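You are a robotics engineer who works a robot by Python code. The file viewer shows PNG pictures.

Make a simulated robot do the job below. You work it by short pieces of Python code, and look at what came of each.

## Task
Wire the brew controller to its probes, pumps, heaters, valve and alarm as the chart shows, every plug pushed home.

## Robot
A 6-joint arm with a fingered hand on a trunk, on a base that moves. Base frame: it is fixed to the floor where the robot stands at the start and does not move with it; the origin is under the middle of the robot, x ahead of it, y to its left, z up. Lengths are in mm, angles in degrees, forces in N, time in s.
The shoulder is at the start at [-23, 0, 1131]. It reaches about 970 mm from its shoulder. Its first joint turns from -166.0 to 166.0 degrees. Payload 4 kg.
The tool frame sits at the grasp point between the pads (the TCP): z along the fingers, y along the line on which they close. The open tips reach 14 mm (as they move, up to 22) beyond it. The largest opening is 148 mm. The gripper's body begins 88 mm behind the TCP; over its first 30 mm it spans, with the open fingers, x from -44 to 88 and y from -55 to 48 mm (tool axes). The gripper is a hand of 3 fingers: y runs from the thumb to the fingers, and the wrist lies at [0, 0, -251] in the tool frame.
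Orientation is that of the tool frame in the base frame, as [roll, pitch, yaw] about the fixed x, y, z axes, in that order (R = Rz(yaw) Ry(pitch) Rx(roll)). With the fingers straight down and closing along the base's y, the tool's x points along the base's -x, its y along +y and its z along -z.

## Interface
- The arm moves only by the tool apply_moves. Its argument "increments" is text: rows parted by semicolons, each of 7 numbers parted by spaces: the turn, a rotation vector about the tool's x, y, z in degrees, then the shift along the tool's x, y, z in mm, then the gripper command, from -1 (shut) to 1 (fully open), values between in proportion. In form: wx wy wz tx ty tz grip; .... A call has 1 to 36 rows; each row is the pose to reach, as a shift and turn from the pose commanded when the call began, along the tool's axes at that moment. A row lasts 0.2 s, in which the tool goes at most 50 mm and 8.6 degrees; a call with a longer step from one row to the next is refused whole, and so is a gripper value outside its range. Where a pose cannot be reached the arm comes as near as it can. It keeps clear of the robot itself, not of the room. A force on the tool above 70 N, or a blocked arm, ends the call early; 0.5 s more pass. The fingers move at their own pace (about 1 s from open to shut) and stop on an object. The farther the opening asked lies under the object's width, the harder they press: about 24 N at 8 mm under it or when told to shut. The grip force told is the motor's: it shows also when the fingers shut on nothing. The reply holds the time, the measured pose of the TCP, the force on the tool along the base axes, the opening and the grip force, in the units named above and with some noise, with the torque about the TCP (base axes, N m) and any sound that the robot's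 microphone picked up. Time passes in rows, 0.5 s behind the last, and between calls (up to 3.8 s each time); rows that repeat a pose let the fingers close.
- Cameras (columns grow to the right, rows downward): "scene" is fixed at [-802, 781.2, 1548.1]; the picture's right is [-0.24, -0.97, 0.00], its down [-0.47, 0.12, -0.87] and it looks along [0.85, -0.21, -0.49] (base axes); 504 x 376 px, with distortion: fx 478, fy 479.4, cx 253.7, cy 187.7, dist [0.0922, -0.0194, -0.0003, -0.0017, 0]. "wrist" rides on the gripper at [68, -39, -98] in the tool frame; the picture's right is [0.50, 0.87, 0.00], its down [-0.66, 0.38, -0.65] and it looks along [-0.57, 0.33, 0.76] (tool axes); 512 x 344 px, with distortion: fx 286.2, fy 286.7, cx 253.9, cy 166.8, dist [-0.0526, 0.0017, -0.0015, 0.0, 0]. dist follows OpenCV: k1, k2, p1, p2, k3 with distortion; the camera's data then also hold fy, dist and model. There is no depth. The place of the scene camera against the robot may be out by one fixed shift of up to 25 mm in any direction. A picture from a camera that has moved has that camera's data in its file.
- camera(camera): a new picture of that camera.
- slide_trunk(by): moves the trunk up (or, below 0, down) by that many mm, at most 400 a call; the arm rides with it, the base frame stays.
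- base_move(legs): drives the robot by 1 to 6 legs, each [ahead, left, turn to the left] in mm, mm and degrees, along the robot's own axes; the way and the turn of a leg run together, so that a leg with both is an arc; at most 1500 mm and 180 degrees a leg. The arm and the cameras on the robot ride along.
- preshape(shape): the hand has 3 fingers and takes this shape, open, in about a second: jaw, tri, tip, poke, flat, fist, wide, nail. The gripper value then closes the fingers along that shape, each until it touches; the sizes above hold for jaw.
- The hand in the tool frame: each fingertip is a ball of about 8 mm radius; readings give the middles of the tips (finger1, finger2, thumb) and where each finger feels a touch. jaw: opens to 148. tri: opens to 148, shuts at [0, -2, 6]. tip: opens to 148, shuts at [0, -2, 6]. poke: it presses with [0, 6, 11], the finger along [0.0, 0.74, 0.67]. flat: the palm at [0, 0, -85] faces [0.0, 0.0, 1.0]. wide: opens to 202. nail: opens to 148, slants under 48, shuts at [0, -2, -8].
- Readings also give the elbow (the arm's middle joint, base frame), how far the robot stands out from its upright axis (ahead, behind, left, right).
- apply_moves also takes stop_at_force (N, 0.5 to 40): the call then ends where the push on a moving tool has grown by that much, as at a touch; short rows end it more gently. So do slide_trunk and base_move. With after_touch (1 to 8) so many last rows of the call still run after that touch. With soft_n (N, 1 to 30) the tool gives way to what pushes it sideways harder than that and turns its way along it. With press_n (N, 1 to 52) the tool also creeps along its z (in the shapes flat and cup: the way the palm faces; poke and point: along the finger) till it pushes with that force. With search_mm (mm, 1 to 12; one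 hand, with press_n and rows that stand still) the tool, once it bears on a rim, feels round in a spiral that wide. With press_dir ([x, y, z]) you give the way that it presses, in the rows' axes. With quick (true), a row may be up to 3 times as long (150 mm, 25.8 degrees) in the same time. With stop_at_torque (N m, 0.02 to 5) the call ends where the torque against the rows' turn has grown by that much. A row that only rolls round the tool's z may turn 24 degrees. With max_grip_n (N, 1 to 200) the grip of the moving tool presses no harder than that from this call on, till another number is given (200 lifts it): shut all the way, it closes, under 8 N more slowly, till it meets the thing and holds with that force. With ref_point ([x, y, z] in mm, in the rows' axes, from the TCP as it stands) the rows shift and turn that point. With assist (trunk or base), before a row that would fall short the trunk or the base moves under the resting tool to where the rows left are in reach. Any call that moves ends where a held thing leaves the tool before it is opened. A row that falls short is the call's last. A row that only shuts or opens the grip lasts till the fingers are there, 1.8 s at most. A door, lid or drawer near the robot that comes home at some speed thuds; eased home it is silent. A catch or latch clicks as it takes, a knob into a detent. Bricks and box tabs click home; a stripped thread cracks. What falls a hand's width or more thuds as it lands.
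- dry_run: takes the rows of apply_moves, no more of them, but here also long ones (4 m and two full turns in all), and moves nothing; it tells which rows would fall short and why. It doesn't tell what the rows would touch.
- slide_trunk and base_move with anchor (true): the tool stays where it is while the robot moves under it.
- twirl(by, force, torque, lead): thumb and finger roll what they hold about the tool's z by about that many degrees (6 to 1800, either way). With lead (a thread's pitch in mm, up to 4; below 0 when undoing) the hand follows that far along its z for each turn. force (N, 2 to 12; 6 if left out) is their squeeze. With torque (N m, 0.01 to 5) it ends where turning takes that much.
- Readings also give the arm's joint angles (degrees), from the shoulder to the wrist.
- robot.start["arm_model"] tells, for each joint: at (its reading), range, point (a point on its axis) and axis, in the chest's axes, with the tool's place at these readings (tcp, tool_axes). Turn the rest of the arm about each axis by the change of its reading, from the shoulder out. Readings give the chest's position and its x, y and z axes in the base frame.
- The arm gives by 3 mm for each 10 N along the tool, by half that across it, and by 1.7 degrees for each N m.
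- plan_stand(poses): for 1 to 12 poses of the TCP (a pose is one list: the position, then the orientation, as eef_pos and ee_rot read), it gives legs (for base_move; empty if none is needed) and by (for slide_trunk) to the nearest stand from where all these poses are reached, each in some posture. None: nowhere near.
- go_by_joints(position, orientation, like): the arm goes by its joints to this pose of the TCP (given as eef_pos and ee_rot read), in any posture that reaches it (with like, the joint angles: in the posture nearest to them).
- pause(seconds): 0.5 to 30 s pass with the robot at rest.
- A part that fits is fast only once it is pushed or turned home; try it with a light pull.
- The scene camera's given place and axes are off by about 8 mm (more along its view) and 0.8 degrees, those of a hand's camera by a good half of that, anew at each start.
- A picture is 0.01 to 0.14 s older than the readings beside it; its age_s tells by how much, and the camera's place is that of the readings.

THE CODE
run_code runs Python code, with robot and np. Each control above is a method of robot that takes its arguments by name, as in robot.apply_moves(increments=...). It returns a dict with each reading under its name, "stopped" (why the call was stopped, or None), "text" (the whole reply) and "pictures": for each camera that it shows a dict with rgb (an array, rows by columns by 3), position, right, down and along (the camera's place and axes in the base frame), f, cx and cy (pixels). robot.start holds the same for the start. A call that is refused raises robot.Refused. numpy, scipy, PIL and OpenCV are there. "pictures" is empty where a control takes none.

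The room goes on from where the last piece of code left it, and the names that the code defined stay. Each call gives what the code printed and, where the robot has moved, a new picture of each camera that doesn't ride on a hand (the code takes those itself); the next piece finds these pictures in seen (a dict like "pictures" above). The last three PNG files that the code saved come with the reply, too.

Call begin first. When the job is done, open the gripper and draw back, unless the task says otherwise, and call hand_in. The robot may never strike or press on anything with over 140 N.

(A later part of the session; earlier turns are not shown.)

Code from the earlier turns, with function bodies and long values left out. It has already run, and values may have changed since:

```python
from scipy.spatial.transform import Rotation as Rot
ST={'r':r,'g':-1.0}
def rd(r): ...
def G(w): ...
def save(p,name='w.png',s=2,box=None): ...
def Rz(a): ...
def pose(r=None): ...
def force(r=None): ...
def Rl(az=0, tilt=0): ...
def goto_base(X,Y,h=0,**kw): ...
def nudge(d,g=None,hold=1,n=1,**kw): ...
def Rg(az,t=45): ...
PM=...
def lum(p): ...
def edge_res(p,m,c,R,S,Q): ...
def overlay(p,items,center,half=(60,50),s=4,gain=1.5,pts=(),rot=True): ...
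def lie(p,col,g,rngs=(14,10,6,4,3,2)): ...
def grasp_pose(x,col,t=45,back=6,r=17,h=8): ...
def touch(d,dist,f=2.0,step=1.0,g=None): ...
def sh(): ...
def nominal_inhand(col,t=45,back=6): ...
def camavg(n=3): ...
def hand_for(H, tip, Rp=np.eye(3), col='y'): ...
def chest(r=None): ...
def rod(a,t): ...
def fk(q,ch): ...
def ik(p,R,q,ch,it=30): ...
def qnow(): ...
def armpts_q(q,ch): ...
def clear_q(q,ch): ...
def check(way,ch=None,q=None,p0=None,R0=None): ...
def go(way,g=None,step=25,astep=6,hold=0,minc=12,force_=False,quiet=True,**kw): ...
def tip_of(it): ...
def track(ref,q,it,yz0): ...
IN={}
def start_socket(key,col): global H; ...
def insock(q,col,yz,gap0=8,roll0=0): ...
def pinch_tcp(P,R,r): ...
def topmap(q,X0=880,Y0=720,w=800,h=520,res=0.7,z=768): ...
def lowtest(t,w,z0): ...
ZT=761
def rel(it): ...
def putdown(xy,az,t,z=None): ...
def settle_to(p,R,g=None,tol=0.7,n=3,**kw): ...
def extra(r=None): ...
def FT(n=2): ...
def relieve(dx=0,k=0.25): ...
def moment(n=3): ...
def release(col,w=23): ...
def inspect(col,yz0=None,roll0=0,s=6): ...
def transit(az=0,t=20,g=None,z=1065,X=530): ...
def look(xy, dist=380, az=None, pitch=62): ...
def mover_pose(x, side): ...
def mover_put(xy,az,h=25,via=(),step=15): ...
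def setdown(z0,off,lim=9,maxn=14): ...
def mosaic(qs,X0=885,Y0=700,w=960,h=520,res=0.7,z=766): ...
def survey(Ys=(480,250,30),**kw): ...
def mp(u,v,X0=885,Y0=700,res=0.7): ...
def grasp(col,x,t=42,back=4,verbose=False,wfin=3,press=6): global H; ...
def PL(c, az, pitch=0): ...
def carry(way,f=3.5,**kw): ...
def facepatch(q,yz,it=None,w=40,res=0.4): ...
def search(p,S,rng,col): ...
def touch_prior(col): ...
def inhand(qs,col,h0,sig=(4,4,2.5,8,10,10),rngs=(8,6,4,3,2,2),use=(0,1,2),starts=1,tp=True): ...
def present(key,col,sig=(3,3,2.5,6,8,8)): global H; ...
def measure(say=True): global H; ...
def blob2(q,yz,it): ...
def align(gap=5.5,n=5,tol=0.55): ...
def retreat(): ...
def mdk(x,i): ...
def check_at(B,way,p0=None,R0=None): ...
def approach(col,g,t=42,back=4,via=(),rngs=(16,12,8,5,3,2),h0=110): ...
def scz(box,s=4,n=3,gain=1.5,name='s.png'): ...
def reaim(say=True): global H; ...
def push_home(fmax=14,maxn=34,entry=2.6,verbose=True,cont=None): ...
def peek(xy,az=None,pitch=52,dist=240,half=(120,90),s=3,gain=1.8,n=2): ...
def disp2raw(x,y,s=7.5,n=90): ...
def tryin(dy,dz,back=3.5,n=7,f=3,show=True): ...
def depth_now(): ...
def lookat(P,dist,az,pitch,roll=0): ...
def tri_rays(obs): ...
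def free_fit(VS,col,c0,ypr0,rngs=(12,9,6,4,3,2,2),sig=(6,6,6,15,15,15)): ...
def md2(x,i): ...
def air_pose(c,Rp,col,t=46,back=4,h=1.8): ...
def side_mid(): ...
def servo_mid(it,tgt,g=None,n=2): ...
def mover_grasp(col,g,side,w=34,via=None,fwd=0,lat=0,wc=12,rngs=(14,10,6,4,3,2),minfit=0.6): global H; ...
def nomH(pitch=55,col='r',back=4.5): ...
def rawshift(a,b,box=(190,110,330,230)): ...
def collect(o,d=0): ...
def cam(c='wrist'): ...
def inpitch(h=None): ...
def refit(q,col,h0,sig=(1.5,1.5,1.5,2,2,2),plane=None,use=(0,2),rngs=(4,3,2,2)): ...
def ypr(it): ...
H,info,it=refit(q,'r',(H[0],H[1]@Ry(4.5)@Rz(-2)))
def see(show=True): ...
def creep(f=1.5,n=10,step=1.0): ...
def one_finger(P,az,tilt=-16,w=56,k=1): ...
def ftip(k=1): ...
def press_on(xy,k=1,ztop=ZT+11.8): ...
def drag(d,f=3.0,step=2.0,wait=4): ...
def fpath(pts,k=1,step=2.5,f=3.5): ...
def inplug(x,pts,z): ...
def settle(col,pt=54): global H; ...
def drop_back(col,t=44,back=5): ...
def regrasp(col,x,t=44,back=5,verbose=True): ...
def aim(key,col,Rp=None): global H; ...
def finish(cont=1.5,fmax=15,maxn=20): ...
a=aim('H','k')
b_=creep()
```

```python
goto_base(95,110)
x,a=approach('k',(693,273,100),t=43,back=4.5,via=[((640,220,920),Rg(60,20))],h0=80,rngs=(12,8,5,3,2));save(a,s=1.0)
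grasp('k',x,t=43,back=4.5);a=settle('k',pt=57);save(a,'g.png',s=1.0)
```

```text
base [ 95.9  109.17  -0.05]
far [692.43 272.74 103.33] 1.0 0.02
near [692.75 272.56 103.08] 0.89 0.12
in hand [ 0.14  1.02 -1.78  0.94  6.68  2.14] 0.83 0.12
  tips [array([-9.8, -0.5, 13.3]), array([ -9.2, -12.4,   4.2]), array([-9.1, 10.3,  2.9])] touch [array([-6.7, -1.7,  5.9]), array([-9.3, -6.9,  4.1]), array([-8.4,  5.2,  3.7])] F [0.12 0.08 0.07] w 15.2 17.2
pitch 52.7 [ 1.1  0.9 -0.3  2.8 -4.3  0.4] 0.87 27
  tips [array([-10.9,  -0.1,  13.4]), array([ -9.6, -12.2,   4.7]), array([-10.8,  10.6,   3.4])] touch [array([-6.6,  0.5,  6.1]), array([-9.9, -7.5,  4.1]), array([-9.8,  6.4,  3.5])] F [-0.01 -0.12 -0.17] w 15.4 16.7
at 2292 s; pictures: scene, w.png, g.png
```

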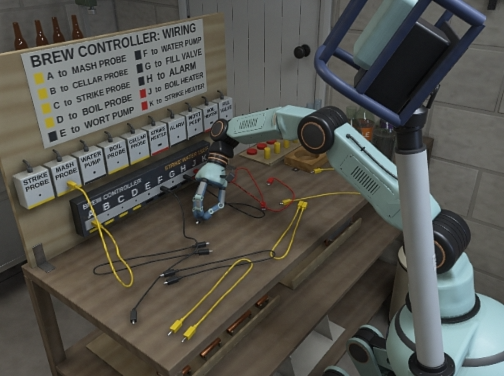

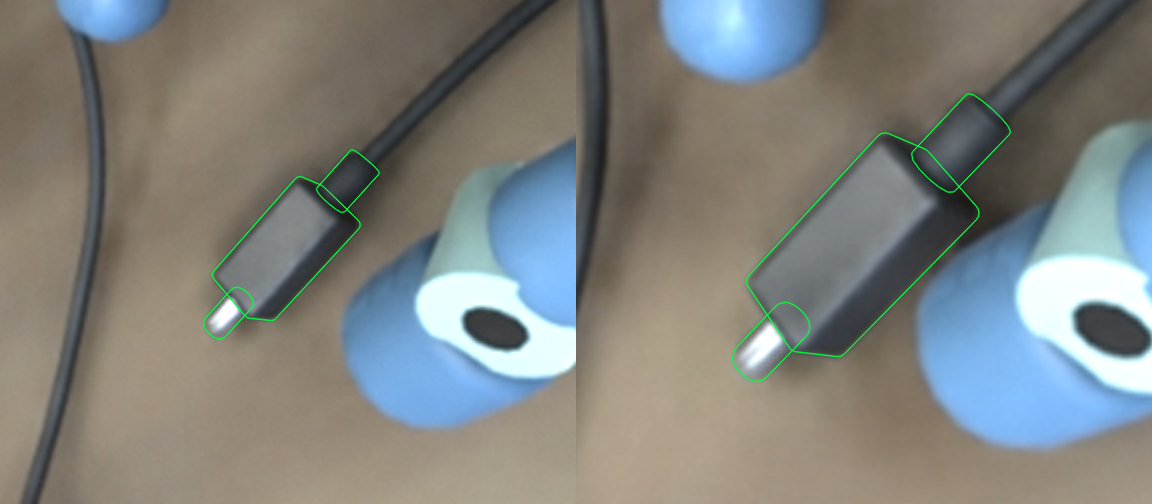

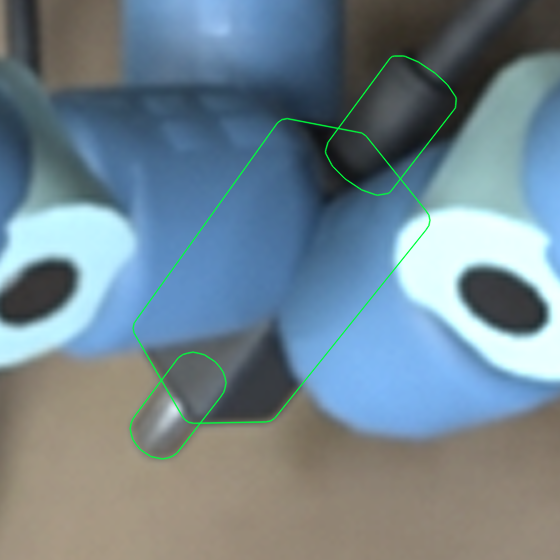

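```python
carry([PL((640,260,850),85,10),PL((640,235,950),25,5)],quiet=False)
goto_base(70,15,anchor=True)
carry([PL((760,190,975),0,0)],quiet=False);sh()
scz((130,100,330,260),4)
a=aim('ALARM','k');b_=creep();save(a,'a.png',s=1.3);save(b_,s=1.2)
```

```text
{'air': 411, 'amber': 549, 'stout': 660, 'pale': 444, 'wheat': 345, 'panel': 80, 'table': 42, 'lim': 33, 'j6': 19, 'err': np.float64(0.3), 'q': array([ -9., -11., 113.,  25.,  19.,  21.])}
base [71.64 21.49  0.25]
{'air': 428, 'amber': 571, 'stout': 655, 'pale': 531, 'wheat': 453, 'panel': 96, 'table': 194, 'lim': 45, 'j6': 19, 'err': np.float64(0.0), 'q': array([-24.,  11.,  83., -50.,  32., 113.])}
p [749.61 188.88 986.9 ] F [-0.09 -0.44 -0.2 ] w 15.4 16.9 [[0.0, 0.8, -0.8], [-10.7, 7.1, 5.0], [-0.1, -13.2, 4.1]] [[-3.1, 1.1, 5.7], [-7.9, 2.4, 4.1], [-2.6, -8.8, 3.9]] {}
refit [ 0.1 -0.5 -0.   0.1  0.3 -0.2] 0.96 pitch 53.0
hole [186.42 965.38] map [185.57 964.9 ]
hole [186.79 966.18] tip->hole [8.71 0.7  0.97]
hole [184.96 965.13] tip->hole [ 7.68 -0.6  -0.31]
hole [184.87 964.66] tip->hole [ 6.03 -0.24 -0.  ]
steps 9 F [-1.98 -0.28  0.01] model tip [853.2  184.8  966.06]
at 2332 s; pictures: scene, s.png, a.png, w.png
```

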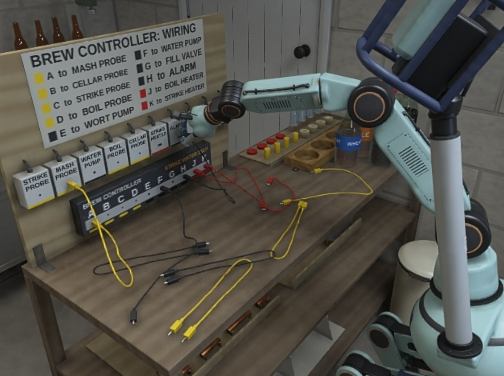

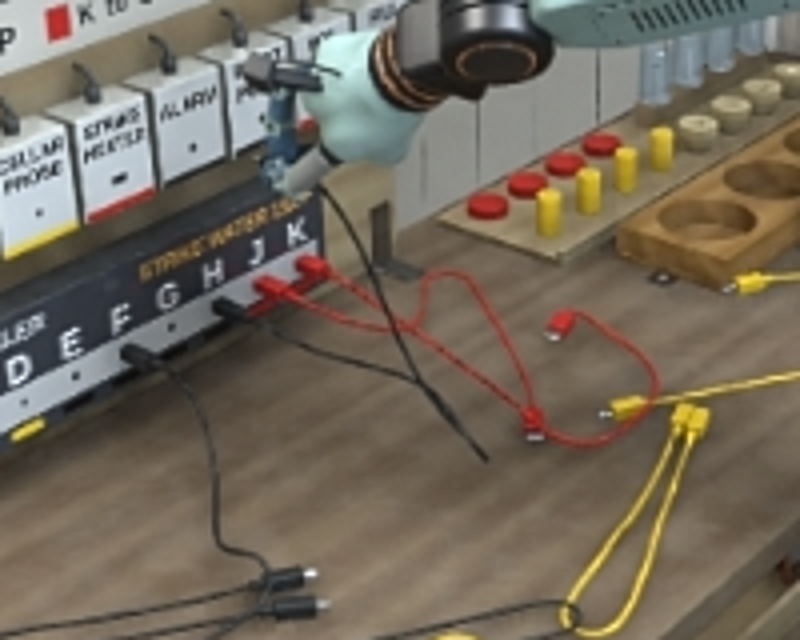

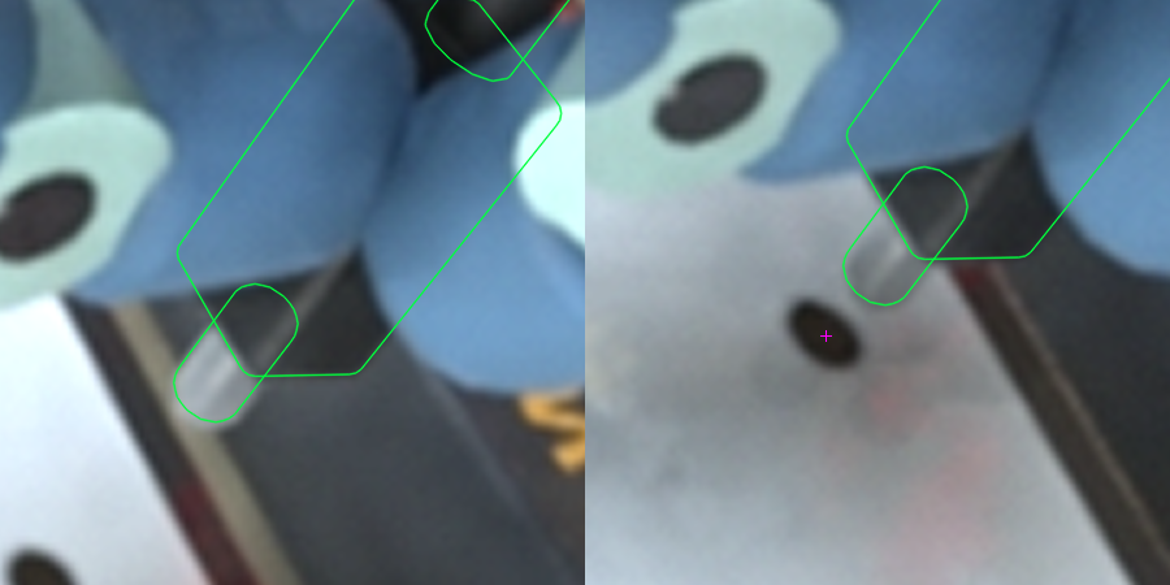

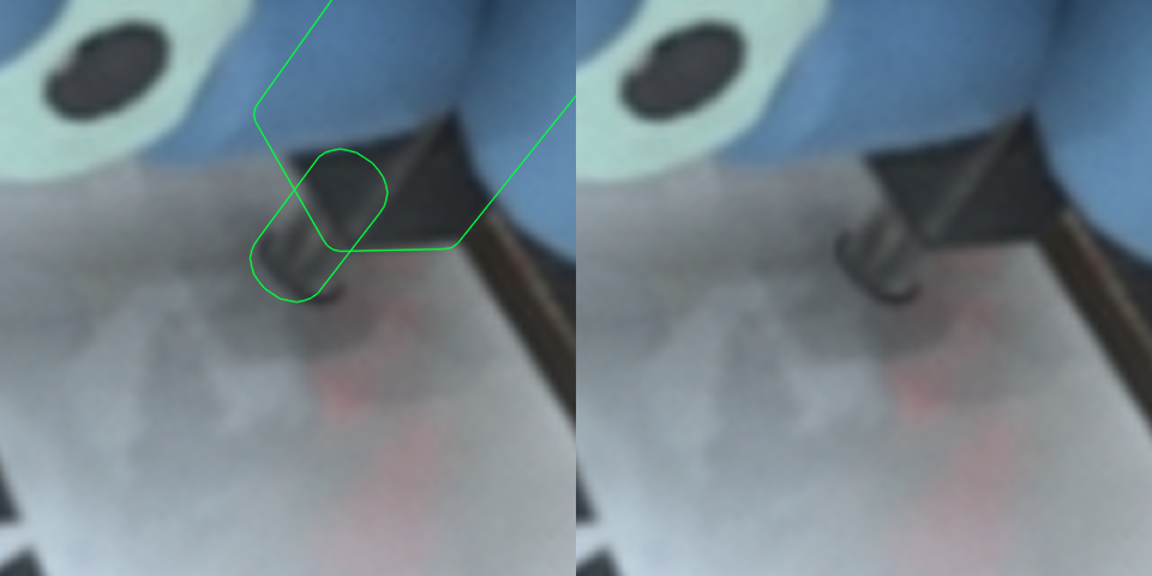

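```python
finish(2.0,fmax=14)
if IN['ok']: retreat();goto_base(40,230);QS=survey(Ys=(460,230,0))
```

```text
1.6 F[-2.8  0.2  0.7] M[-6. -8.] 
 3.0 F[-4.5 -0.5  0.7] M[-24.   8.] 
 4.0 F[-5.2  0.1  0.8] M[-18. -22.] 
 4.2 F[-6.3 -0.8  1.2] M[-11. -29.] 
 5.0 F[-8.3 -1.   1.2] M[-23.   7.] 
 6.3 F[-9.9  0.1  2. ] M[-12.  -9.] 
 7.1 F[-11.8  -0.6   1.5] M[-29.  19.]  gap 2.8 (1.00)
10.4 F[-7.4 -0.3  2.1] M[-10.  -8.] 
 9.9 F[-8.1 -1.2  1.8] M[3. 5.] 
10.3 F[-10.5  -0.1   1.3] M[-43.  22.] 
10.6 F[-13.6  -1.    1.9] M[-81.   8.]  gap 0.2 (1.00)
10.0 F[-14.3   0.2   2.5] M[-55.  10.]  gap 0.0 (1.00)
gap -0.3535613188563502 1.0 [-1.1 -0.1 -4.1] [-14.22  -0.07   2.53]
opened [ 0.46 -0.2   0.58] None
gap -0.4 [185.35 964.16   0.53  -2.47  -5.44] hole [186.07 964.88] 12.7 0.75 0.18 0.69
base [ 38.94 225.73  -0.05]
at 2377 s; pictures: scene, w.png, o.png
```

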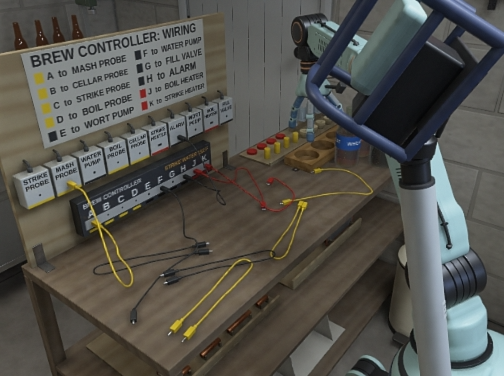

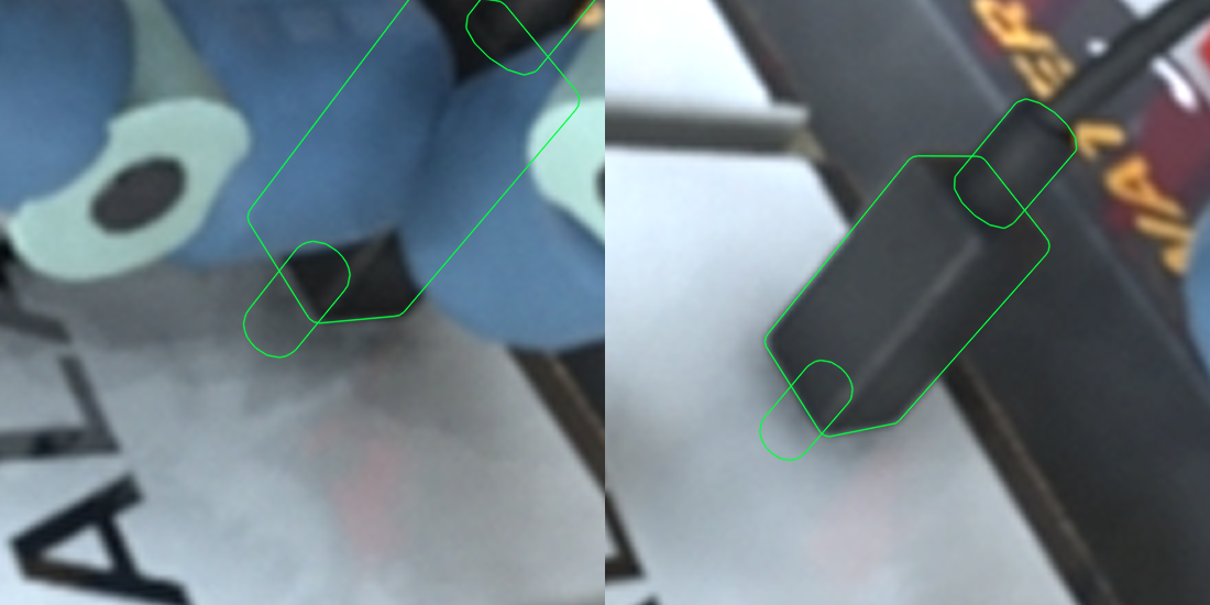

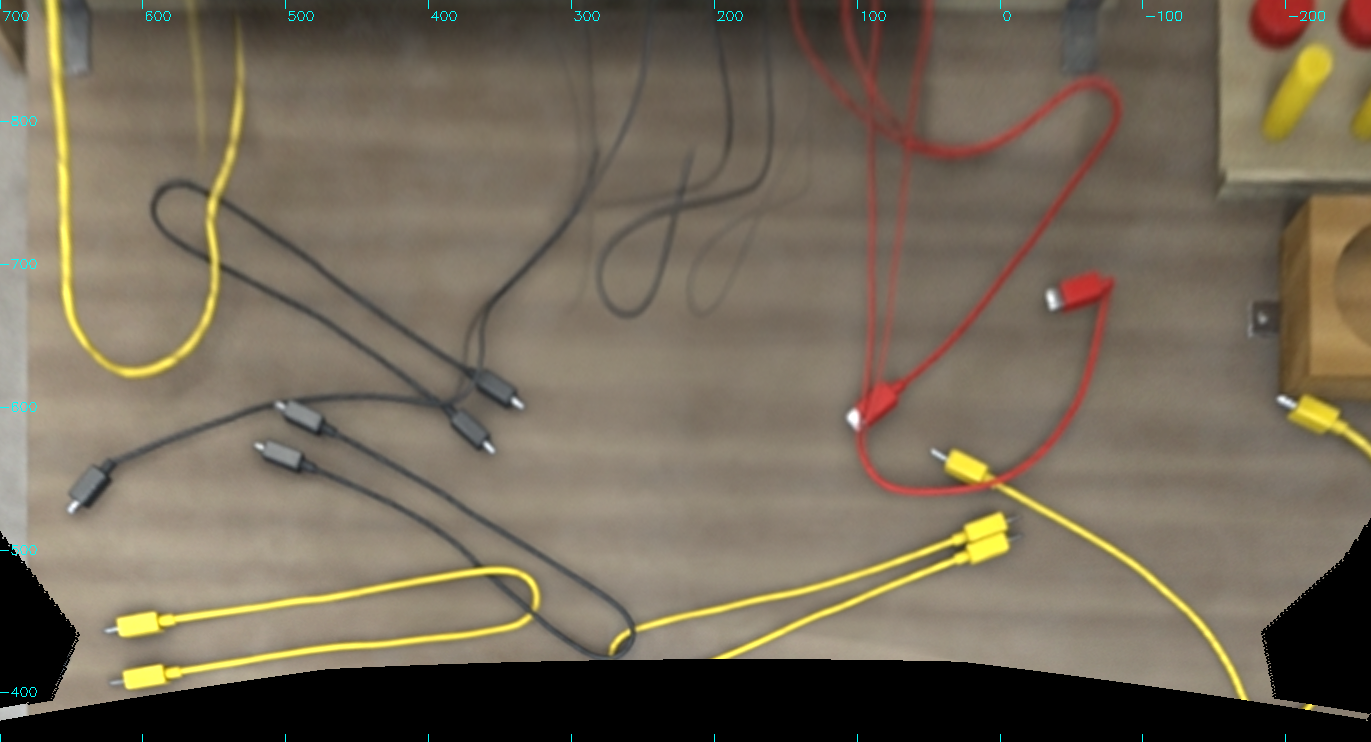

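```python
goto_base(60,300)
a=mover_grasp('k',np.array([613,351,-128.]),-1,w=32,via=[((560,320,950),Rl(-60,0))],rngs=(10,8,6,4,3,2));save(a,s=1.2)
```

```text
base [ 62.29 296.96  -0.05]
{'air': 466, 'amber': 611, 'stout': 720, 'pale': 517, 'wheat': 419, 'panel': 168, 'table': 65, 'lim': 12, 'j6': 68, 'err': np.float64(0.2), 'q': array([-6., 20., 78., -2., 68., 44.])}
[ 613.67  353.38 -122.58] 0.89 0.19
  tips [array([-20. ,  16.7,   0.7]), array([20.4, 16.9,  0.6]), array([ -0.2, -19.2,   1. ])] touch [array([-18.5,  15.9,  -8.3]), None, None] F [-0.37  0.66  0.4 ] w 32.8 0.1
  tips [array([-6.3, 12.4,  3.8]), array([ 6.6, 11.4,  4. ]), array([ -0.1, -11.3,   0.8])] touch [array([-4.2,  8.7,  2.3]), array([4.8, 7.1, 4. ]), array([-0.5, -6.8, -0.5])] F [-0.46  0.39  2.71] w 15.1 5.6
p [615.96 351.53 788.1 ] F [-0.05  0.31 -0.08] w 14.4 2.3 [[10.0, 8.0, 5.4], [-10.5, 9.3, 5.8], [0.2, -17.1, 6.5]] [[10.0, 2.1, 4.6], [-11.1, 2.6, 5.1], [-1.0, -10.7, 7.3]] {}
[ 1.  -0.1 -1.5  6.8 10.1  3.6] 0.79 23
at 2393 s; pictures: scene, w.png
```

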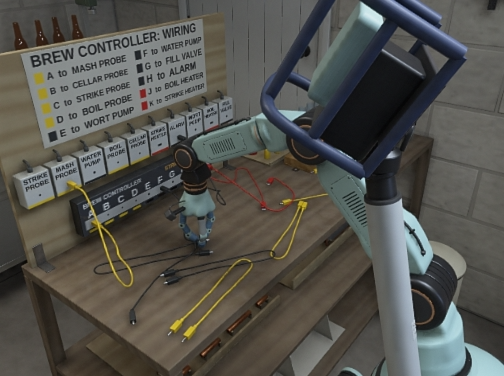

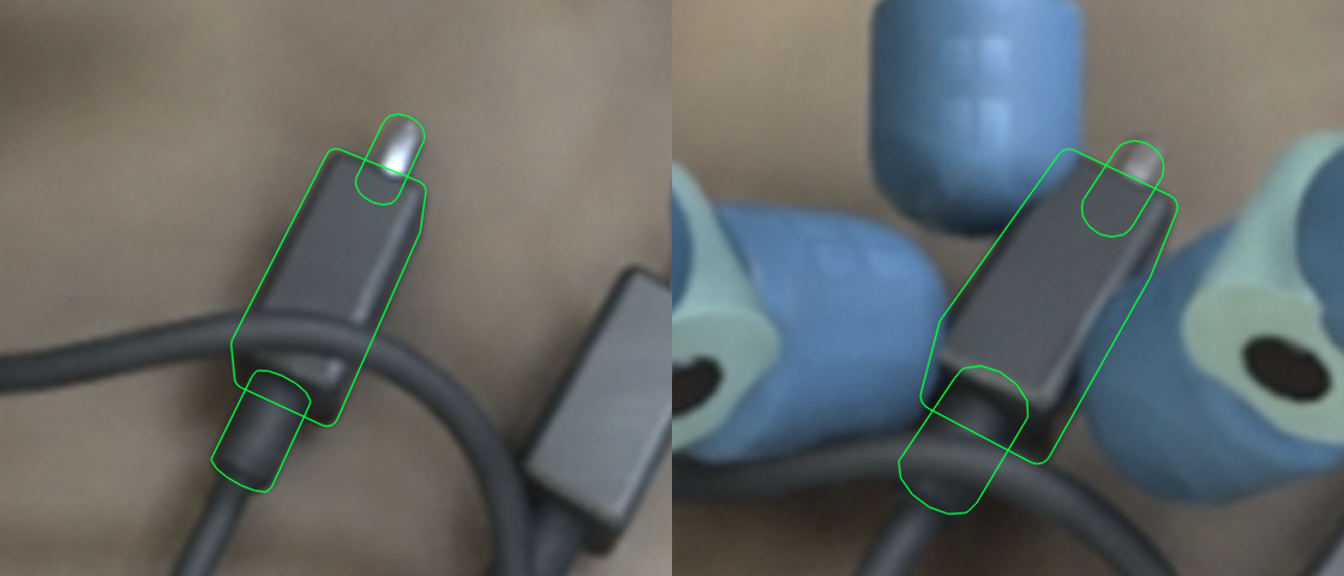

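```python
nudge([0,0,0],g=G(9),hold=3);sh()
def slide_put(pts,h=10):
    # pts: (X,Y,az) of the held plug; the hand stays upright
    p,R=pose();az0=Rot.from_matrix(R@H[1]).as_euler('ZYX',degrees=True)[0];way=[]
    for X,Y,az in pts:
        R2=Rz(az-az0)@R;P=np.array([X,Y,0.])-R2@H[0];P[2]=ZT+14.5+h;way.append((P,R2))
    carry(way,quiet=False);sh()
    touch([0,0,-1],h+6,2.0)
    nudge([0,0,1],g=G(36),hold=3);nudge([0,0,45],n=3,g=G(70),hold=3)
    q=camavg(2);return q
q=slide_put([(595,320,-115),(585,270,-80),(600,215,-45)])
x,info,it=lie(q,'k',(600,215,-55),(20,14,10,6,4,3,2));print(x,info['inl']);save(overlay(q,[it],it[1],(170,120),3),s=1)
```

```text
p [615.9  351.45 788.1 ] F [ 0.19  0.05 -0.17] w 13.7 10.0 [[5.8, 7.9, 3.8], [-7.3, 8.0, 2.5], [-0.6, -15.4, 6.0]] [[4.7, 3.1, 4.4], [-5.7, 4.5, 5.4], [1.1, -10.5, 6.1]] {}
{'air': 545, 'amber': 679, 'stout': 792, 'pale': 574, 'wheat': 472, 'panel': 175, 'table': 30, 'lim': 51, 'j6': 60, 'err': np.float64(0.1), 'q': array([  9.,  20.,  84.,   2.,  62., -50.])}
p [603.38 218.67 785.9 ] F [-0.52  0.15 -0.1 ] w 13.7 9.9 [[5.8, 7.9, 3.8], [-7.3, 8.0, 2.5], [-0.6, -15.4, 6.0]] [[4.9, 4.0, 5.1], [-5.4, 3.2, 6.4], [0.0, -11.2, 6.7]] {}
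[583.78 225.48 -81.16] 0.21
at 2405 s; pictures: scene, w.png
```

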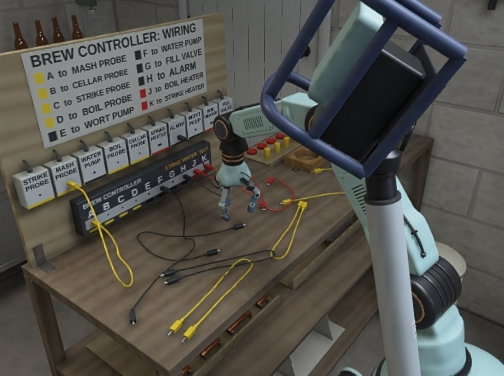

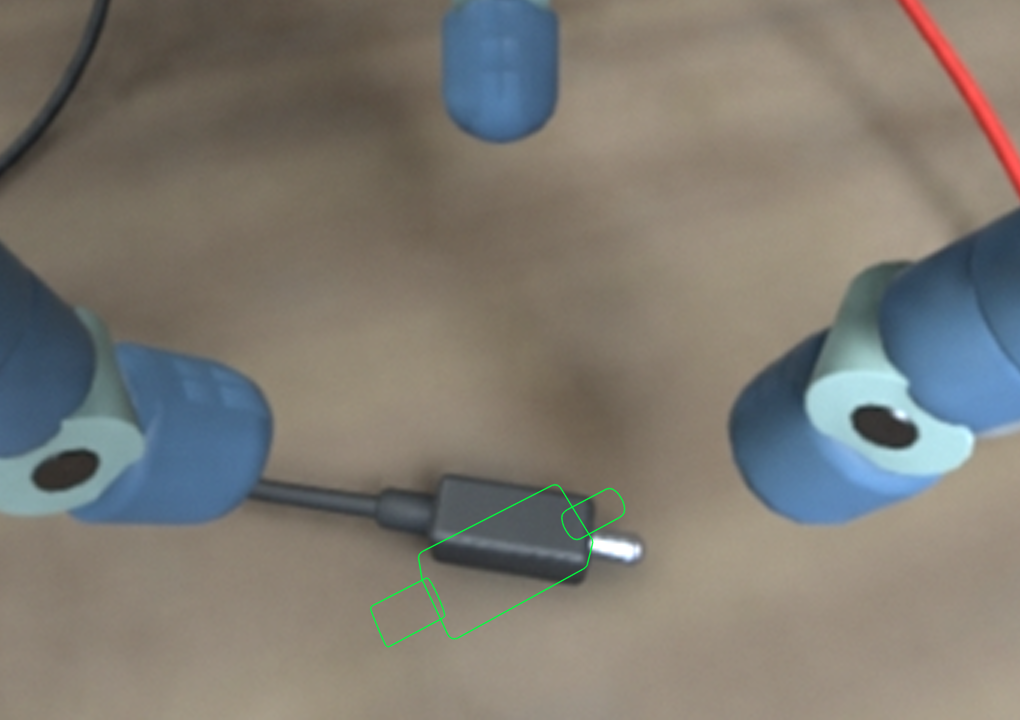

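```python
nudge([0,0,80],n=3);goto_base(40,300);QS=survey(Ys=(520,300,80))
```

```text
base [ 42.87 298.77   0.25]
at 2414 s; pictures: scene, o.png
```

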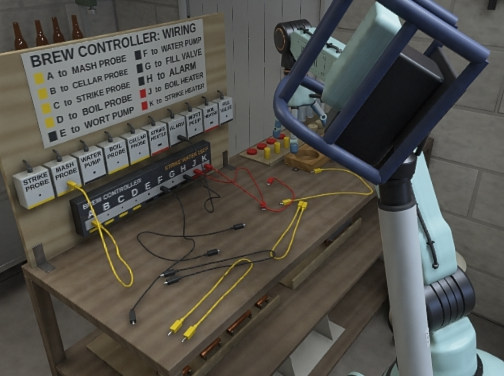

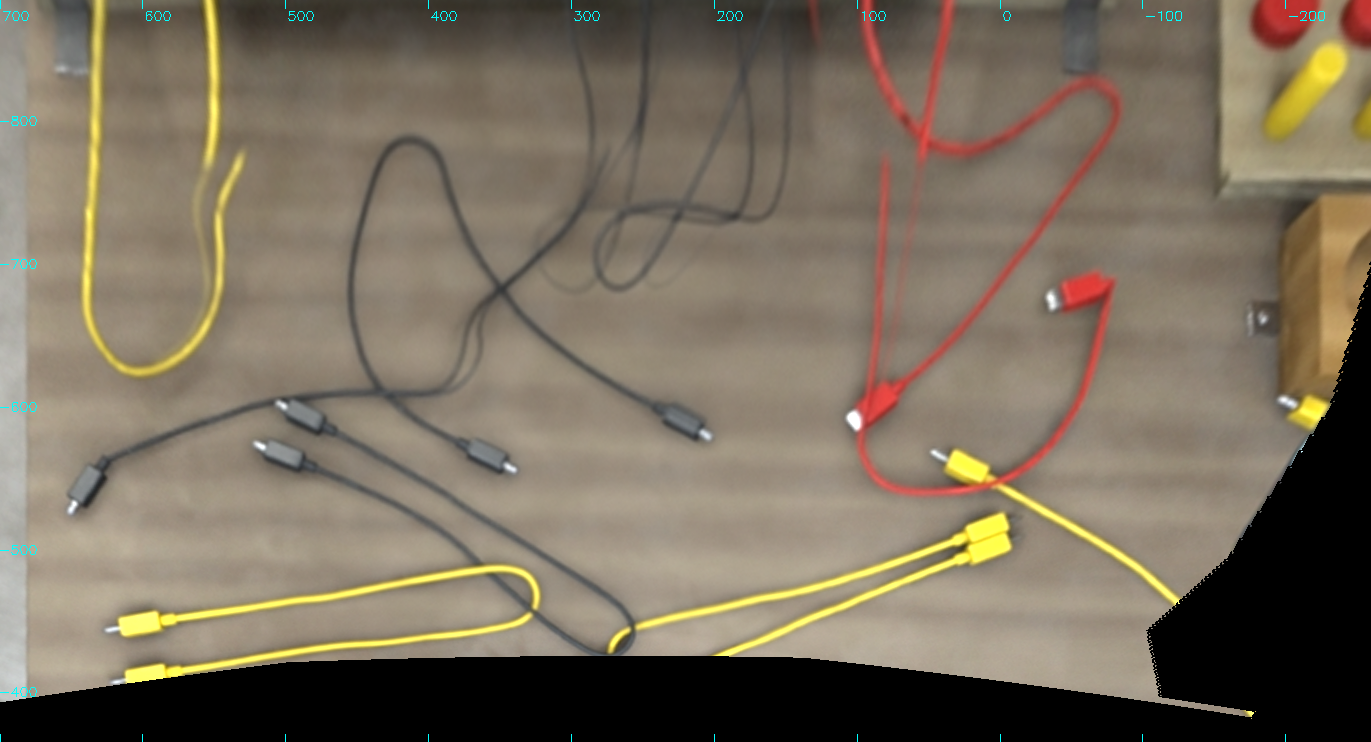

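```python
g0=np.array([589,222,-117.]);pg,R=grasp_pose(g0,'k',43,4.5,r=17,h=9)
for B in((100,300),(100,450),(100,550),(100,650)):
    print(B,check_at(B,[((580,B[1]-120,930),Rg(-60,15)),(pg+[0,0,70],R),(pg,R)]))
```

```text
(100, 300) {'panel': 115, 'table': 11, 'lim': -25, 'j6': 64, 'err': np.float64(0.3), 'q': array([ -8.,  30.,  80., -36.,  87., 198.])}
(100, 450) {'panel': 115, 'table': 11, 'lim': -13, 'j6': 64, 'err': np.float64(0.3), 'q': array([  7.,  29.,  80., -39.,  77., 186.])}
(100, 550) {'panel': 115, 'table': 11, 'lim': -4, 'j6': 64, 'err': np.float64(0.3), 'q': array([ 17.,  33.,  74., -40.,  73., 177.])}
(100, 650) {'panel': 115, 'table': 11, 'lim': 5, 'j6': 64, 'err': np.float64(0.3), 'q': array([ 26.,  39.,  63., -39.,  71., 167.])}
at 2414 s; pictures: none, as the robot has not moved
```

```python
go([((520,300,1020),Rg(0,15))],step=35,astep=8)
goto_base(100,650)
x,a=approach('k',g0,t=43,back=4.5,via=[((580,480,930),Rg(-60,15))],h0=70,rngs=(12,8,5,3,2));save(a,s=1.0)
grasp('k',x,t=43,back=4.5);a=settle('k',pt=56);save(a,'g.png',s=1.0)
```

```text
base [ 98.68 653.43  -0.15]
far [ 590.33  220.68 -117.87] 0.66 0.24
near [ 589.39  220.32 -118.26] 0.7 0.09
in hand [ 0.09 -1.12 -2.7  -6.48  8.68  7.51] 0.84 0.21
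  tips [array([-9.1,  1.2, 12.9]), array([ -9. , -11.8,   3. ]), array([-8.8, 12.2,  5.9])] touch [array([-4.6, -2.5,  5.4]), array([-9. , -6.5,  3.9]), array([-8.9,  6.7,  4.2])] F [ 0.17 -0.12 -0.1 ] w 9.5 13.3
regripped
pitch 56.7 [ 3.1  1.2  0.  -3.7  0.7  2. ] 0.89 33
  tips [array([-10.7,   1.5,  11.8]), array([-11.5, -11.7,   2.7]), array([-13.1,  11.6,   3.4])] touch [array([-6.6, -1.4,  5.2]), array([-10.9,  -5.4,   4.4]), array([-12.5,   7.3,   4.2])] F [ 0.06 -0.17 -0.06] w 5.8 6.0
at 2447 s; pictures: scene, w.png, g.png
```

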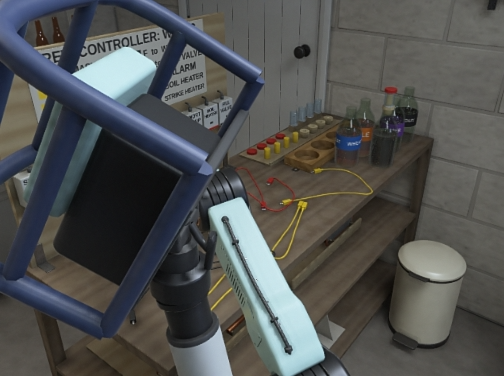

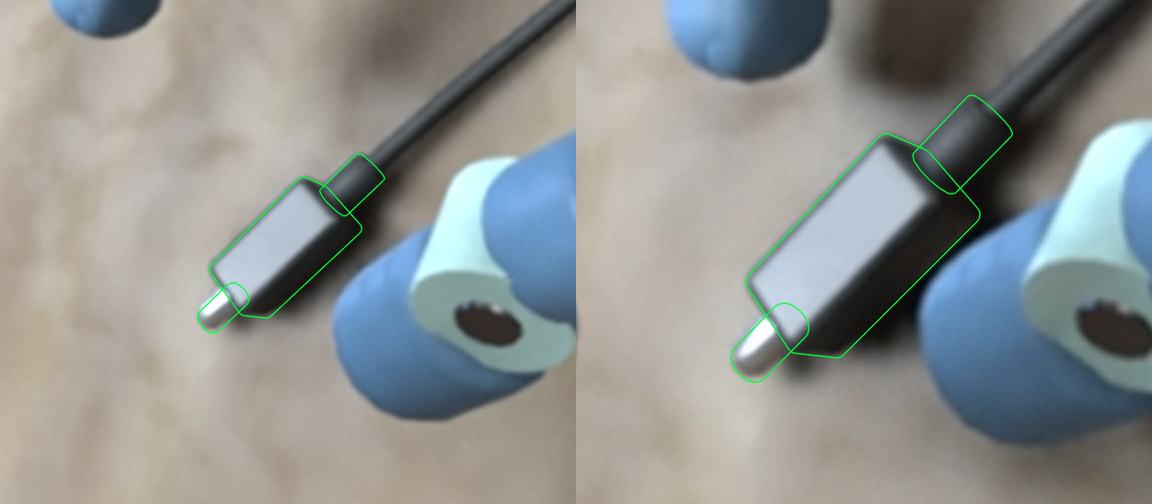

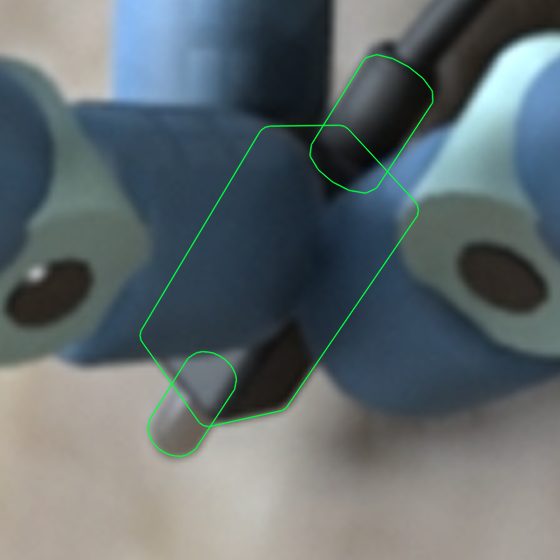

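```python
nudge([0,0,0],g=-1,hold=5);sh();rd(robot.pause(seconds=2));sh()
q=camavg(3);H,info,it=inhand(q,'k',H,sig=(2.5,1.5,1.5,6,4,4),rngs=(6,5,4,3,2,2),starts=5);print(inpitch(),info['x'].round(1),info['inl']);rel(it)
save(overlay(q,[it],it[1],(56,56),5,gain=1.6),s=1)
```

```text
p [592.62 227.32 793.7 ] F [-0.04  0.04 -0.07] w 5.7 16.3 [[1.6, 1.3, 0.7], [-8.8, 10.0, 6.3], [-0.2, -10.8, 6.1]] [[-3.1, 2.5, 8.3], [-6.5, 5.5, 5.8], [-1.6, -5.6, 5.9]] {}
p [592.62 227.32 793.7 ] F [-0.08 -0.1   0.03] w 5.7 16.9 [[1.6, 1.3, 0.7], [-8.8, 10.0, 6.3], [-0.2, -10.8, 6.1]] [[-3.6, 1.6, 9.3], [-6.8, 6.4, 5.9], [-2.4, -6.5, 5.5]] {}
60.739574868141275 [-2.6  0.1 -1.2 -1.8  4.1  3.2] 0.86
  tips [array([-11.5,   1.4,  12.8]), array([ -9.9, -10.8,   4.7]), array([-9.6, 11.7,  4.5])] touch [array([-6.3, -1.1,  4.5]), array([-10. ,  -6.7,   5.3]), array([-10.5,   6.9,   4.5])] F [-0.08 -0.1   0.03] w 5.7 16.9
at 2450 s; pictures: scene, w.png
```

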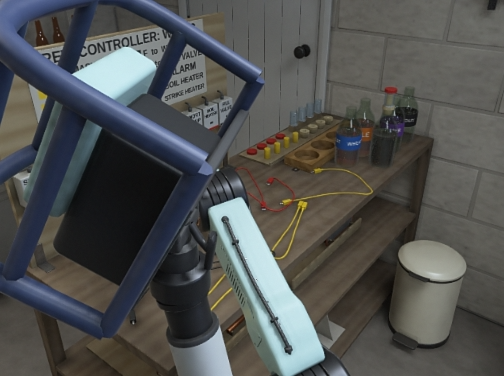

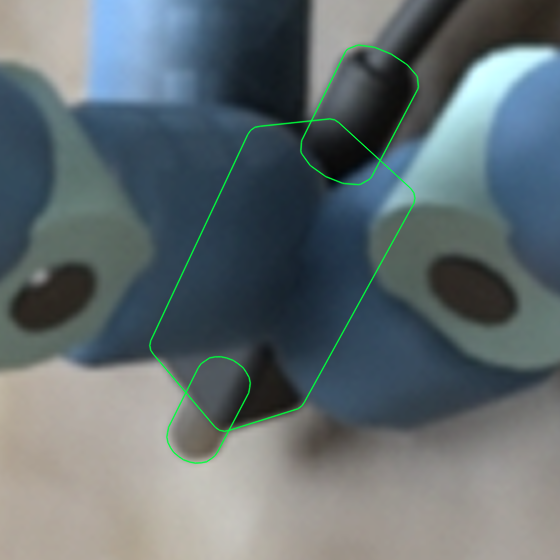

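```python
def settle(col,pt=54):
    global H
    rd(robot.pause(seconds=1.0));r=ST['r']
    if r['grip_force']<15: nudge([0,0,0],g=-1,hold=5);rd(robot.pause(seconds=1));print('shut fully')
    q=camavg(3);H,info,it=inhand(q,col,nomH(pt,col),sig=(2.5,1.5,1.5,4 if col=='r' else 6,4,4),rngs=(6,5,4,3,2,2),starts=5)
    print('pitch %.1f'%inpitch(),info['x'].round(1),info['inl'],info['n']);rel(it)
    return overlay(q,[it],it[1],(56,56),5,gain=1.6)
x,a=drop_back('k');save(a,s=0.8)
a=regrasp('k',x,t=42,back=4.5);save(a,'g.png',s=1.0)
```

```text
[ 589.16  220.05 -114.73] 0.8
[ 588.97  219.89 -115.03] 0.74
  tips [array([12.2, -1.2, 31. ]), array([ -9.6, -17.2,  11.3]), array([-11.2,  16.7,  11.6])] touch [None, None, None] F [ 0.29  0.02 -0.01] w 25.3 0.0
  tips [array([12.4, -0.1, 23.7]), array([ -9.3, -16.1,   4. ]), array([-9.9, 18.5,  3.2])] touch [None, None, array([-7.2, 16.6, -6.6])] F [ 0.52 -0.15  2.8 ] w 24.3 0.0
  tips [array([ 8.2, -0.5, 19. ]), array([ -8.1, -16.1,   5.1]), array([-9.4, 11.9,  3.9])] touch [None, array([-7.7, -7.1,  4.7]), array([-7.3,  7.8,  0.6])] F [-0.08  0.07  0.36] w 16.5 0.9
  tips [array([ 8.4,  0. , 17.2]), array([ -8.1, -15.3,   3.1]), array([-8.1, 12.5,  3.2])] touch [None, array([-8.2, -7.4,  3.8]), array([-5.6,  9.4, -4.4])] F [ 0.86 -0.38  4.56] w 15.7 0.6
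  tips [array([ 8.5,  0.1, 17.2]), array([ -8.6, -14.4,   2.2]), array([-8.1, 12.6,  3.1])] touch [None, array([-7.6, -7.6,  0.6]), array([-6.1, 10.5, -5.2])] F [ 1.79 -0.04  6.  ] w 14.7 0.0
  tips [array([-2.9, -0.6, 11.5]), array([ -5.9, -13.7,   3.3]), array([-8.5,  9.5,  2.2])] touch [array([ 2. , -2.2,  4.5]), array([-7.1, -8.6,  2.5]), array([-6.1,  5.3,  1.8])] F [ 0.12 -0.34  4.8 ] w 12.8 8.4
in hand [ 1.25 -1.24 -3.91 -2.89 16.48  3.38] 0.95 0.04
  tips [array([-10.2,  -0.5,  12.8]), array([ -8.7, -12.1,   5.5]), array([-8.5, 11. ,  3.5])] touch [array([-5.7, -3. ,  5.9]), array([-8.3, -7.2,  4.9]), array([-8.7,  6.4,  4.2])] F [-0.15  0.13 -0.18] w 8.6 12.7
shut fully
pitch 53.8 [  4.1  -0.   -2.6  -2.3   1.4 -10.6] 0.41 26
  tips [array([-16.1,  -1. ,   8.5]), array([-9.6, -9.7,  7.5]), array([-17. ,   4.9,   3.6])] touch [None, None, None] F [ 0.12  0.15 -0.04] w 5.3 14.7
at 2474 s; pictures: scene, w.png, g.png
```

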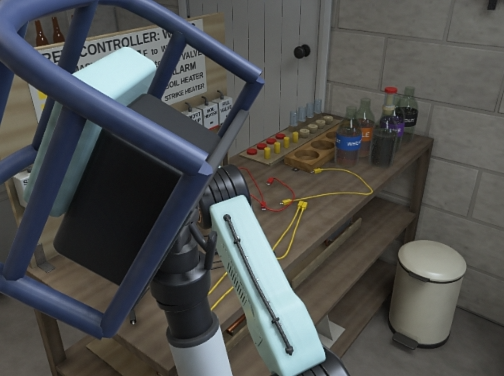

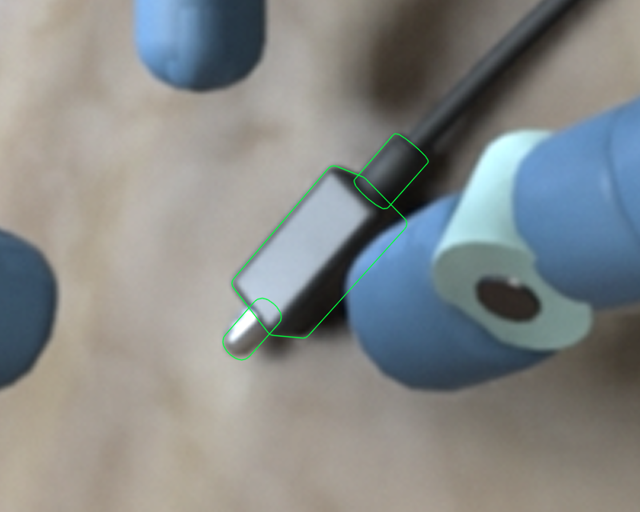

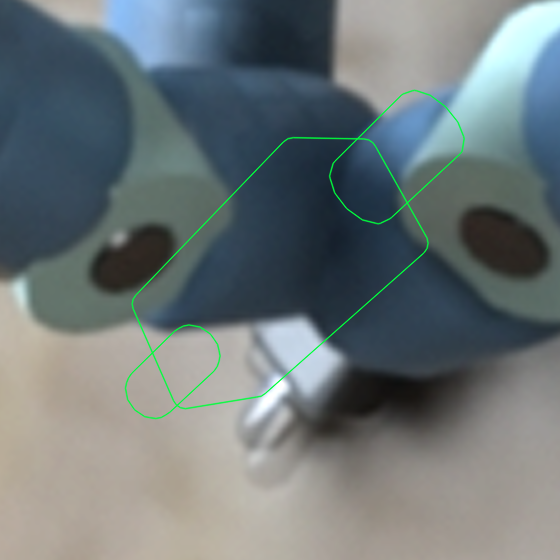

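```python
def grasp(col,x,t=42,back=4,verbose=False,wfin=3,press=6):
    global H
    m=PM[col];dw=(m['W']-12.3)*1.155
    it0=(m,np.array([x[0],x[1],ZT+m['H']/2]),Rz(x[2]));pr=(lambda:rel(it0)) if verbose else (lambda:None)
    pg,R=grasp_pose(x,col,t,back,r=17+dw/2,h=9)
    go([(pg+[0,0,9],R)],g=G(26+dw),step=4,hold=3,stop_at_force=3)
    e=pg-camavg(1)['tcp'];e[2]=0
    if np.linalg.norm(e)>0.8: nudge(e,hold=2)
    touch([0,0,-1],14,2.0)
    def keep(f0):
        for i in range(5):
            f=force()[2]
            if f>f0-1.2: break
            nudge([0,0,-min(1.3,(f0-f)/3)],hold=2)
    keep(4);pr()
    nudge([0,0,-1.3],g=G(20+dw),hold=3);pr();keep(press-1);pr()
    nudge([0,0,-0.9],g=G(15+dw),hold=3);keep(press);pr()
    nudge([0,0,-0.7],g=G(10+dw),hold=4);pr()
    p,Rm=pose();H=(Rm.T@(it0[1]-p),Rm.T@it0[2])
    nudge([0,0,18],n=6,hold=2)
    if wfin is not None: nudge([0,0,0],g=G(wfin+dw),hold=5)
nudge([0,0,12],n=2,g=G(44),hold=4)
q=camavg(2);x,info,it=lie(q,'k',x,rngs=(20,14,10,8,5,3,2));print(x,info['inl']);save(overlay(q,[it],it[1],(100,80),4),s=0.8)
```

```text
[595.56 217.07 -98.26] 0.52
at 2475 s; pictures: scene, w.png
```

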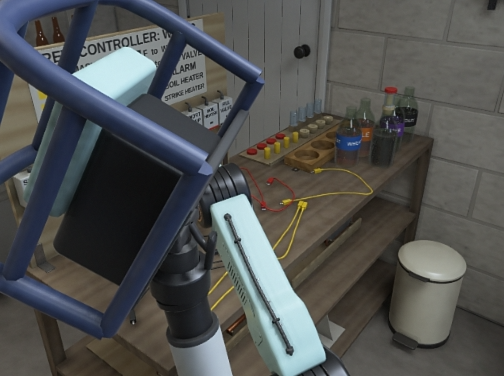

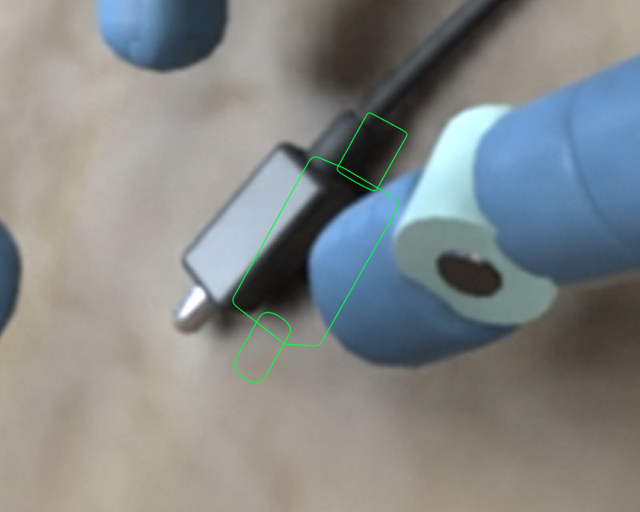

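```python
def best_lie(q,col,g,spread=(5,5,10),n=8,rngs=(6,4,3,2,2)):
    rs=np.random.RandomState(0);best=None
    for k in range(n):
        try: r=lie(q,col,np.array(g,float)+(rs.randn(3)*spread if k else 0),rngs)
        except Exception: continue
        s=r[1]['inl']*min(1,r[1]['n']/35)-0.1*r[1]['mad']
        if best is None or s>best[0]: best=(s,r)
    return best[1]
x,info,it=best_lie(q,'k',(588,220,-116));print(x,info);save(overlay(q,[it],it[1],(100,80),4),s=0.8)
if info['inl']>0.65: a=regrasp('k',x,t=43,back=4.5);save(a,'g.png',s=1.0)
```

```text
[ 585.93  217.01 -111.33] {'n': 43, 'inl': 0.76, 'mad': 0.09, 'sd': array([0.08, 0.13, 0.29])}
[ 586.3   216.42 -111.73] 0.71
  tips [array([ 9.5,  0.3, 23. ]), array([-13.8, -17.8,   2.3]), array([-13.3,  17.2,   3.5])] touch [None, None, array([-11.9,  16.6,  -7.5])] F [ 0.57 -1.18  3.98] w 26.8 0.1
  tips [array([ 2.8,  1.5, 15.8]), array([ -8.1, -11.8,   3.1]), array([-10.5,  14.4,   2.3])] touch [None, array([-9.1, -4.7,  4. ]), array([-8.7,  8.6,  0. ])] F [0.14 0.21 0.8 ] w 17.9 2.5
  tips [array([ 5.7,  0.9, 16.9]), array([ -9.6, -12.9,   3.1]), array([-10.9,  14.9,   2.5])] touch [None, array([-9.5, -5.1,  3. ]), array([-7.2, 12.4, -5.3])] F [ 1.03 -0.14  4.37] w 16.7 0.9
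  tips [array([ 2.5,  2. , 16.1]), array([ -9.5, -12.3,   2.2]), array([-11.6,  14. ,   1.8])] touch [None, array([-9.7, -6.3,  2.3]), array([-8.9, 11.2, -4.1])] F [1.05 0.81 6.45] w 13.5 0.1
  tips [array([-2.8,  1.1, 13.2]), array([ -8.3, -11.2,   3.1]), array([-10.8,  13. ,   2. ])] touch [array([ 0.4, -0.4,  4.9]), array([-9.8, -5.8,  3.5]), array([-9.9,  7.6,  0.3])] F [ 1.86 -0.73  7.14] w 12.0 6.2
shut fully
pitch 50.4 [ 0.6 -2.  -1.3 -9.9 -2.2 -8.1] 0.76 25
  tips [array([-4.2, -0.8, 12.2]), array([-8.5, -4.7,  3.6]), array([-9.4,  4.5,  6.6])] touch [None, None, None] F [-0.07  0.15  0.02] w 0.0 23.9
at 2496 s; pictures: scene, w.png, g.png
```

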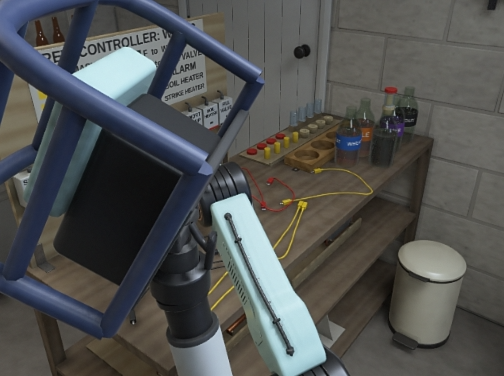

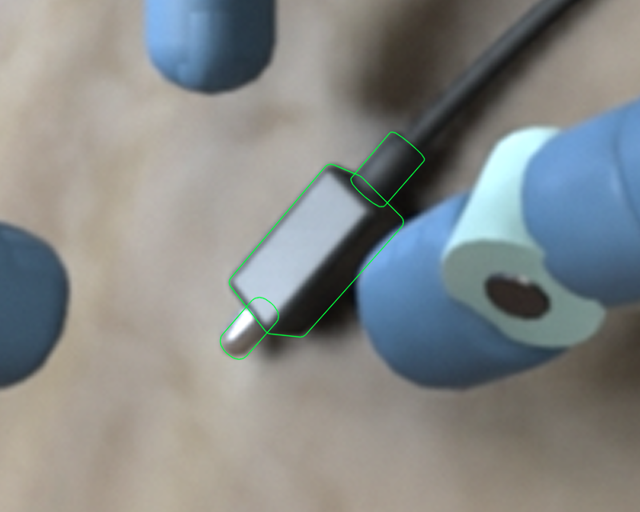

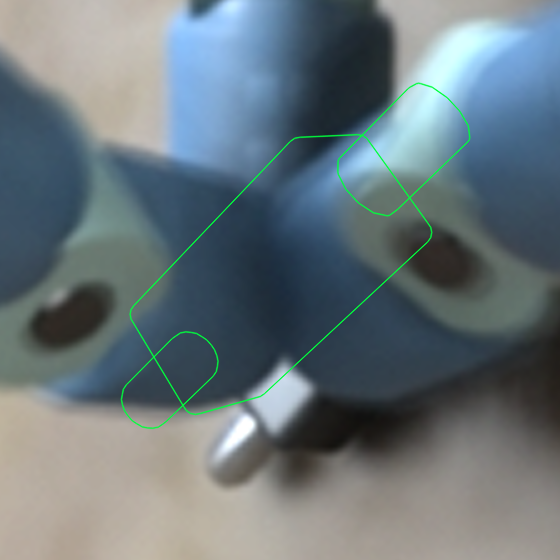

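```python
nudge([0,0,12],n=2,g=G(44),hold=4)
q=camavg(2);x,info,it=best_lie(q,'k',(586,216,-113));print(x,info['inl'])
save(np.ascontiguousarray(np.clip(q['rgb'][::-1,::-1]*1.3,0,255).astype(np.uint8)),'w.png',2)
pg,R=grasp_pose(x,'k',43,4.5,r=17,h=9);go([(pg+[0,0,16],R)],g=G(42),step=10,hold=3,stop_at_force=4)
q=camavg(2);x,info,it=lie(q,'k',x,(6,4,3,2));print(x,info['inl'])
grasp('k',x,t=43,back=4.5,wfin=None,verbose=True);sh()
```

```text
[ 584.71  212.49 -107.98] 0.76
[ 584.93  211.61 -108.41] 0.8
  tips [array([10.5,  1.2, 23.6]), array([-11.2, -15.9,   2.2]), array([-10.8,  18.6,   2.9])] touch [None, None, array([-8.1, 18.5, -7.2])] F [ 0.57 -0.94  4.22] w 25.3 0.0
  tips [array([ 3.4,  0.1, 16.7]), array([ -8.9, -13.8,   4.2]), array([-9.2, 14.4,  3.9])] touch [None, array([-7.8, -6.6,  3.5]), array([-8.2,  9.5, -1.6])] F [0.56 0.45 0.84] w 17.1 1.7
  tips [array([ 6.8,  1.2, 18.2]), array([ -9.5, -13.6,   2.5]), array([-9.3, 13.1,  2.5])] touch [None, array([-8.4, -7. ,  2.9]), array([-7.3, 11.7, -4.2])] F [-0.02 -0.72  4.43] w 16.5 1.2
  tips [array([ 3.9,  1.4, 15.1]), array([ -8.1, -11.7,   1.5]), array([-9.3, 13. ,  2.4])] touch [None, array([-8., -6.,  2.]), array([-7.2, 10. , -3.7])] F [ 1.48 -0.43  5.46] w 14.0 0.9
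  tips [array([-0.3,  2.2, 12.5]), array([ -7.5, -11.7,   1.9]), array([-8.6, 12. ,  2.4])] touch [array([3.2, 1.5, 5.2]), array([-7.5, -5.1,  3.6]), array([-8.4,  8.4,  0.8])] F [1.17 0.24 6.15] w 12.2 6.3
p [588.37 218.35 793.  ] F [ 0.25 -0.09  0.26] w 9.6 1.1 [[9.8, 4.6, 5.6], [-12.6, 8.6, 7.0], [0.0, -13.9, 5.7]] [None, [-8.9, 3.3, 6.5], [-3.1, -8.9, 6.4]] {}
at 2515 s; pictures: scene, w.png
```

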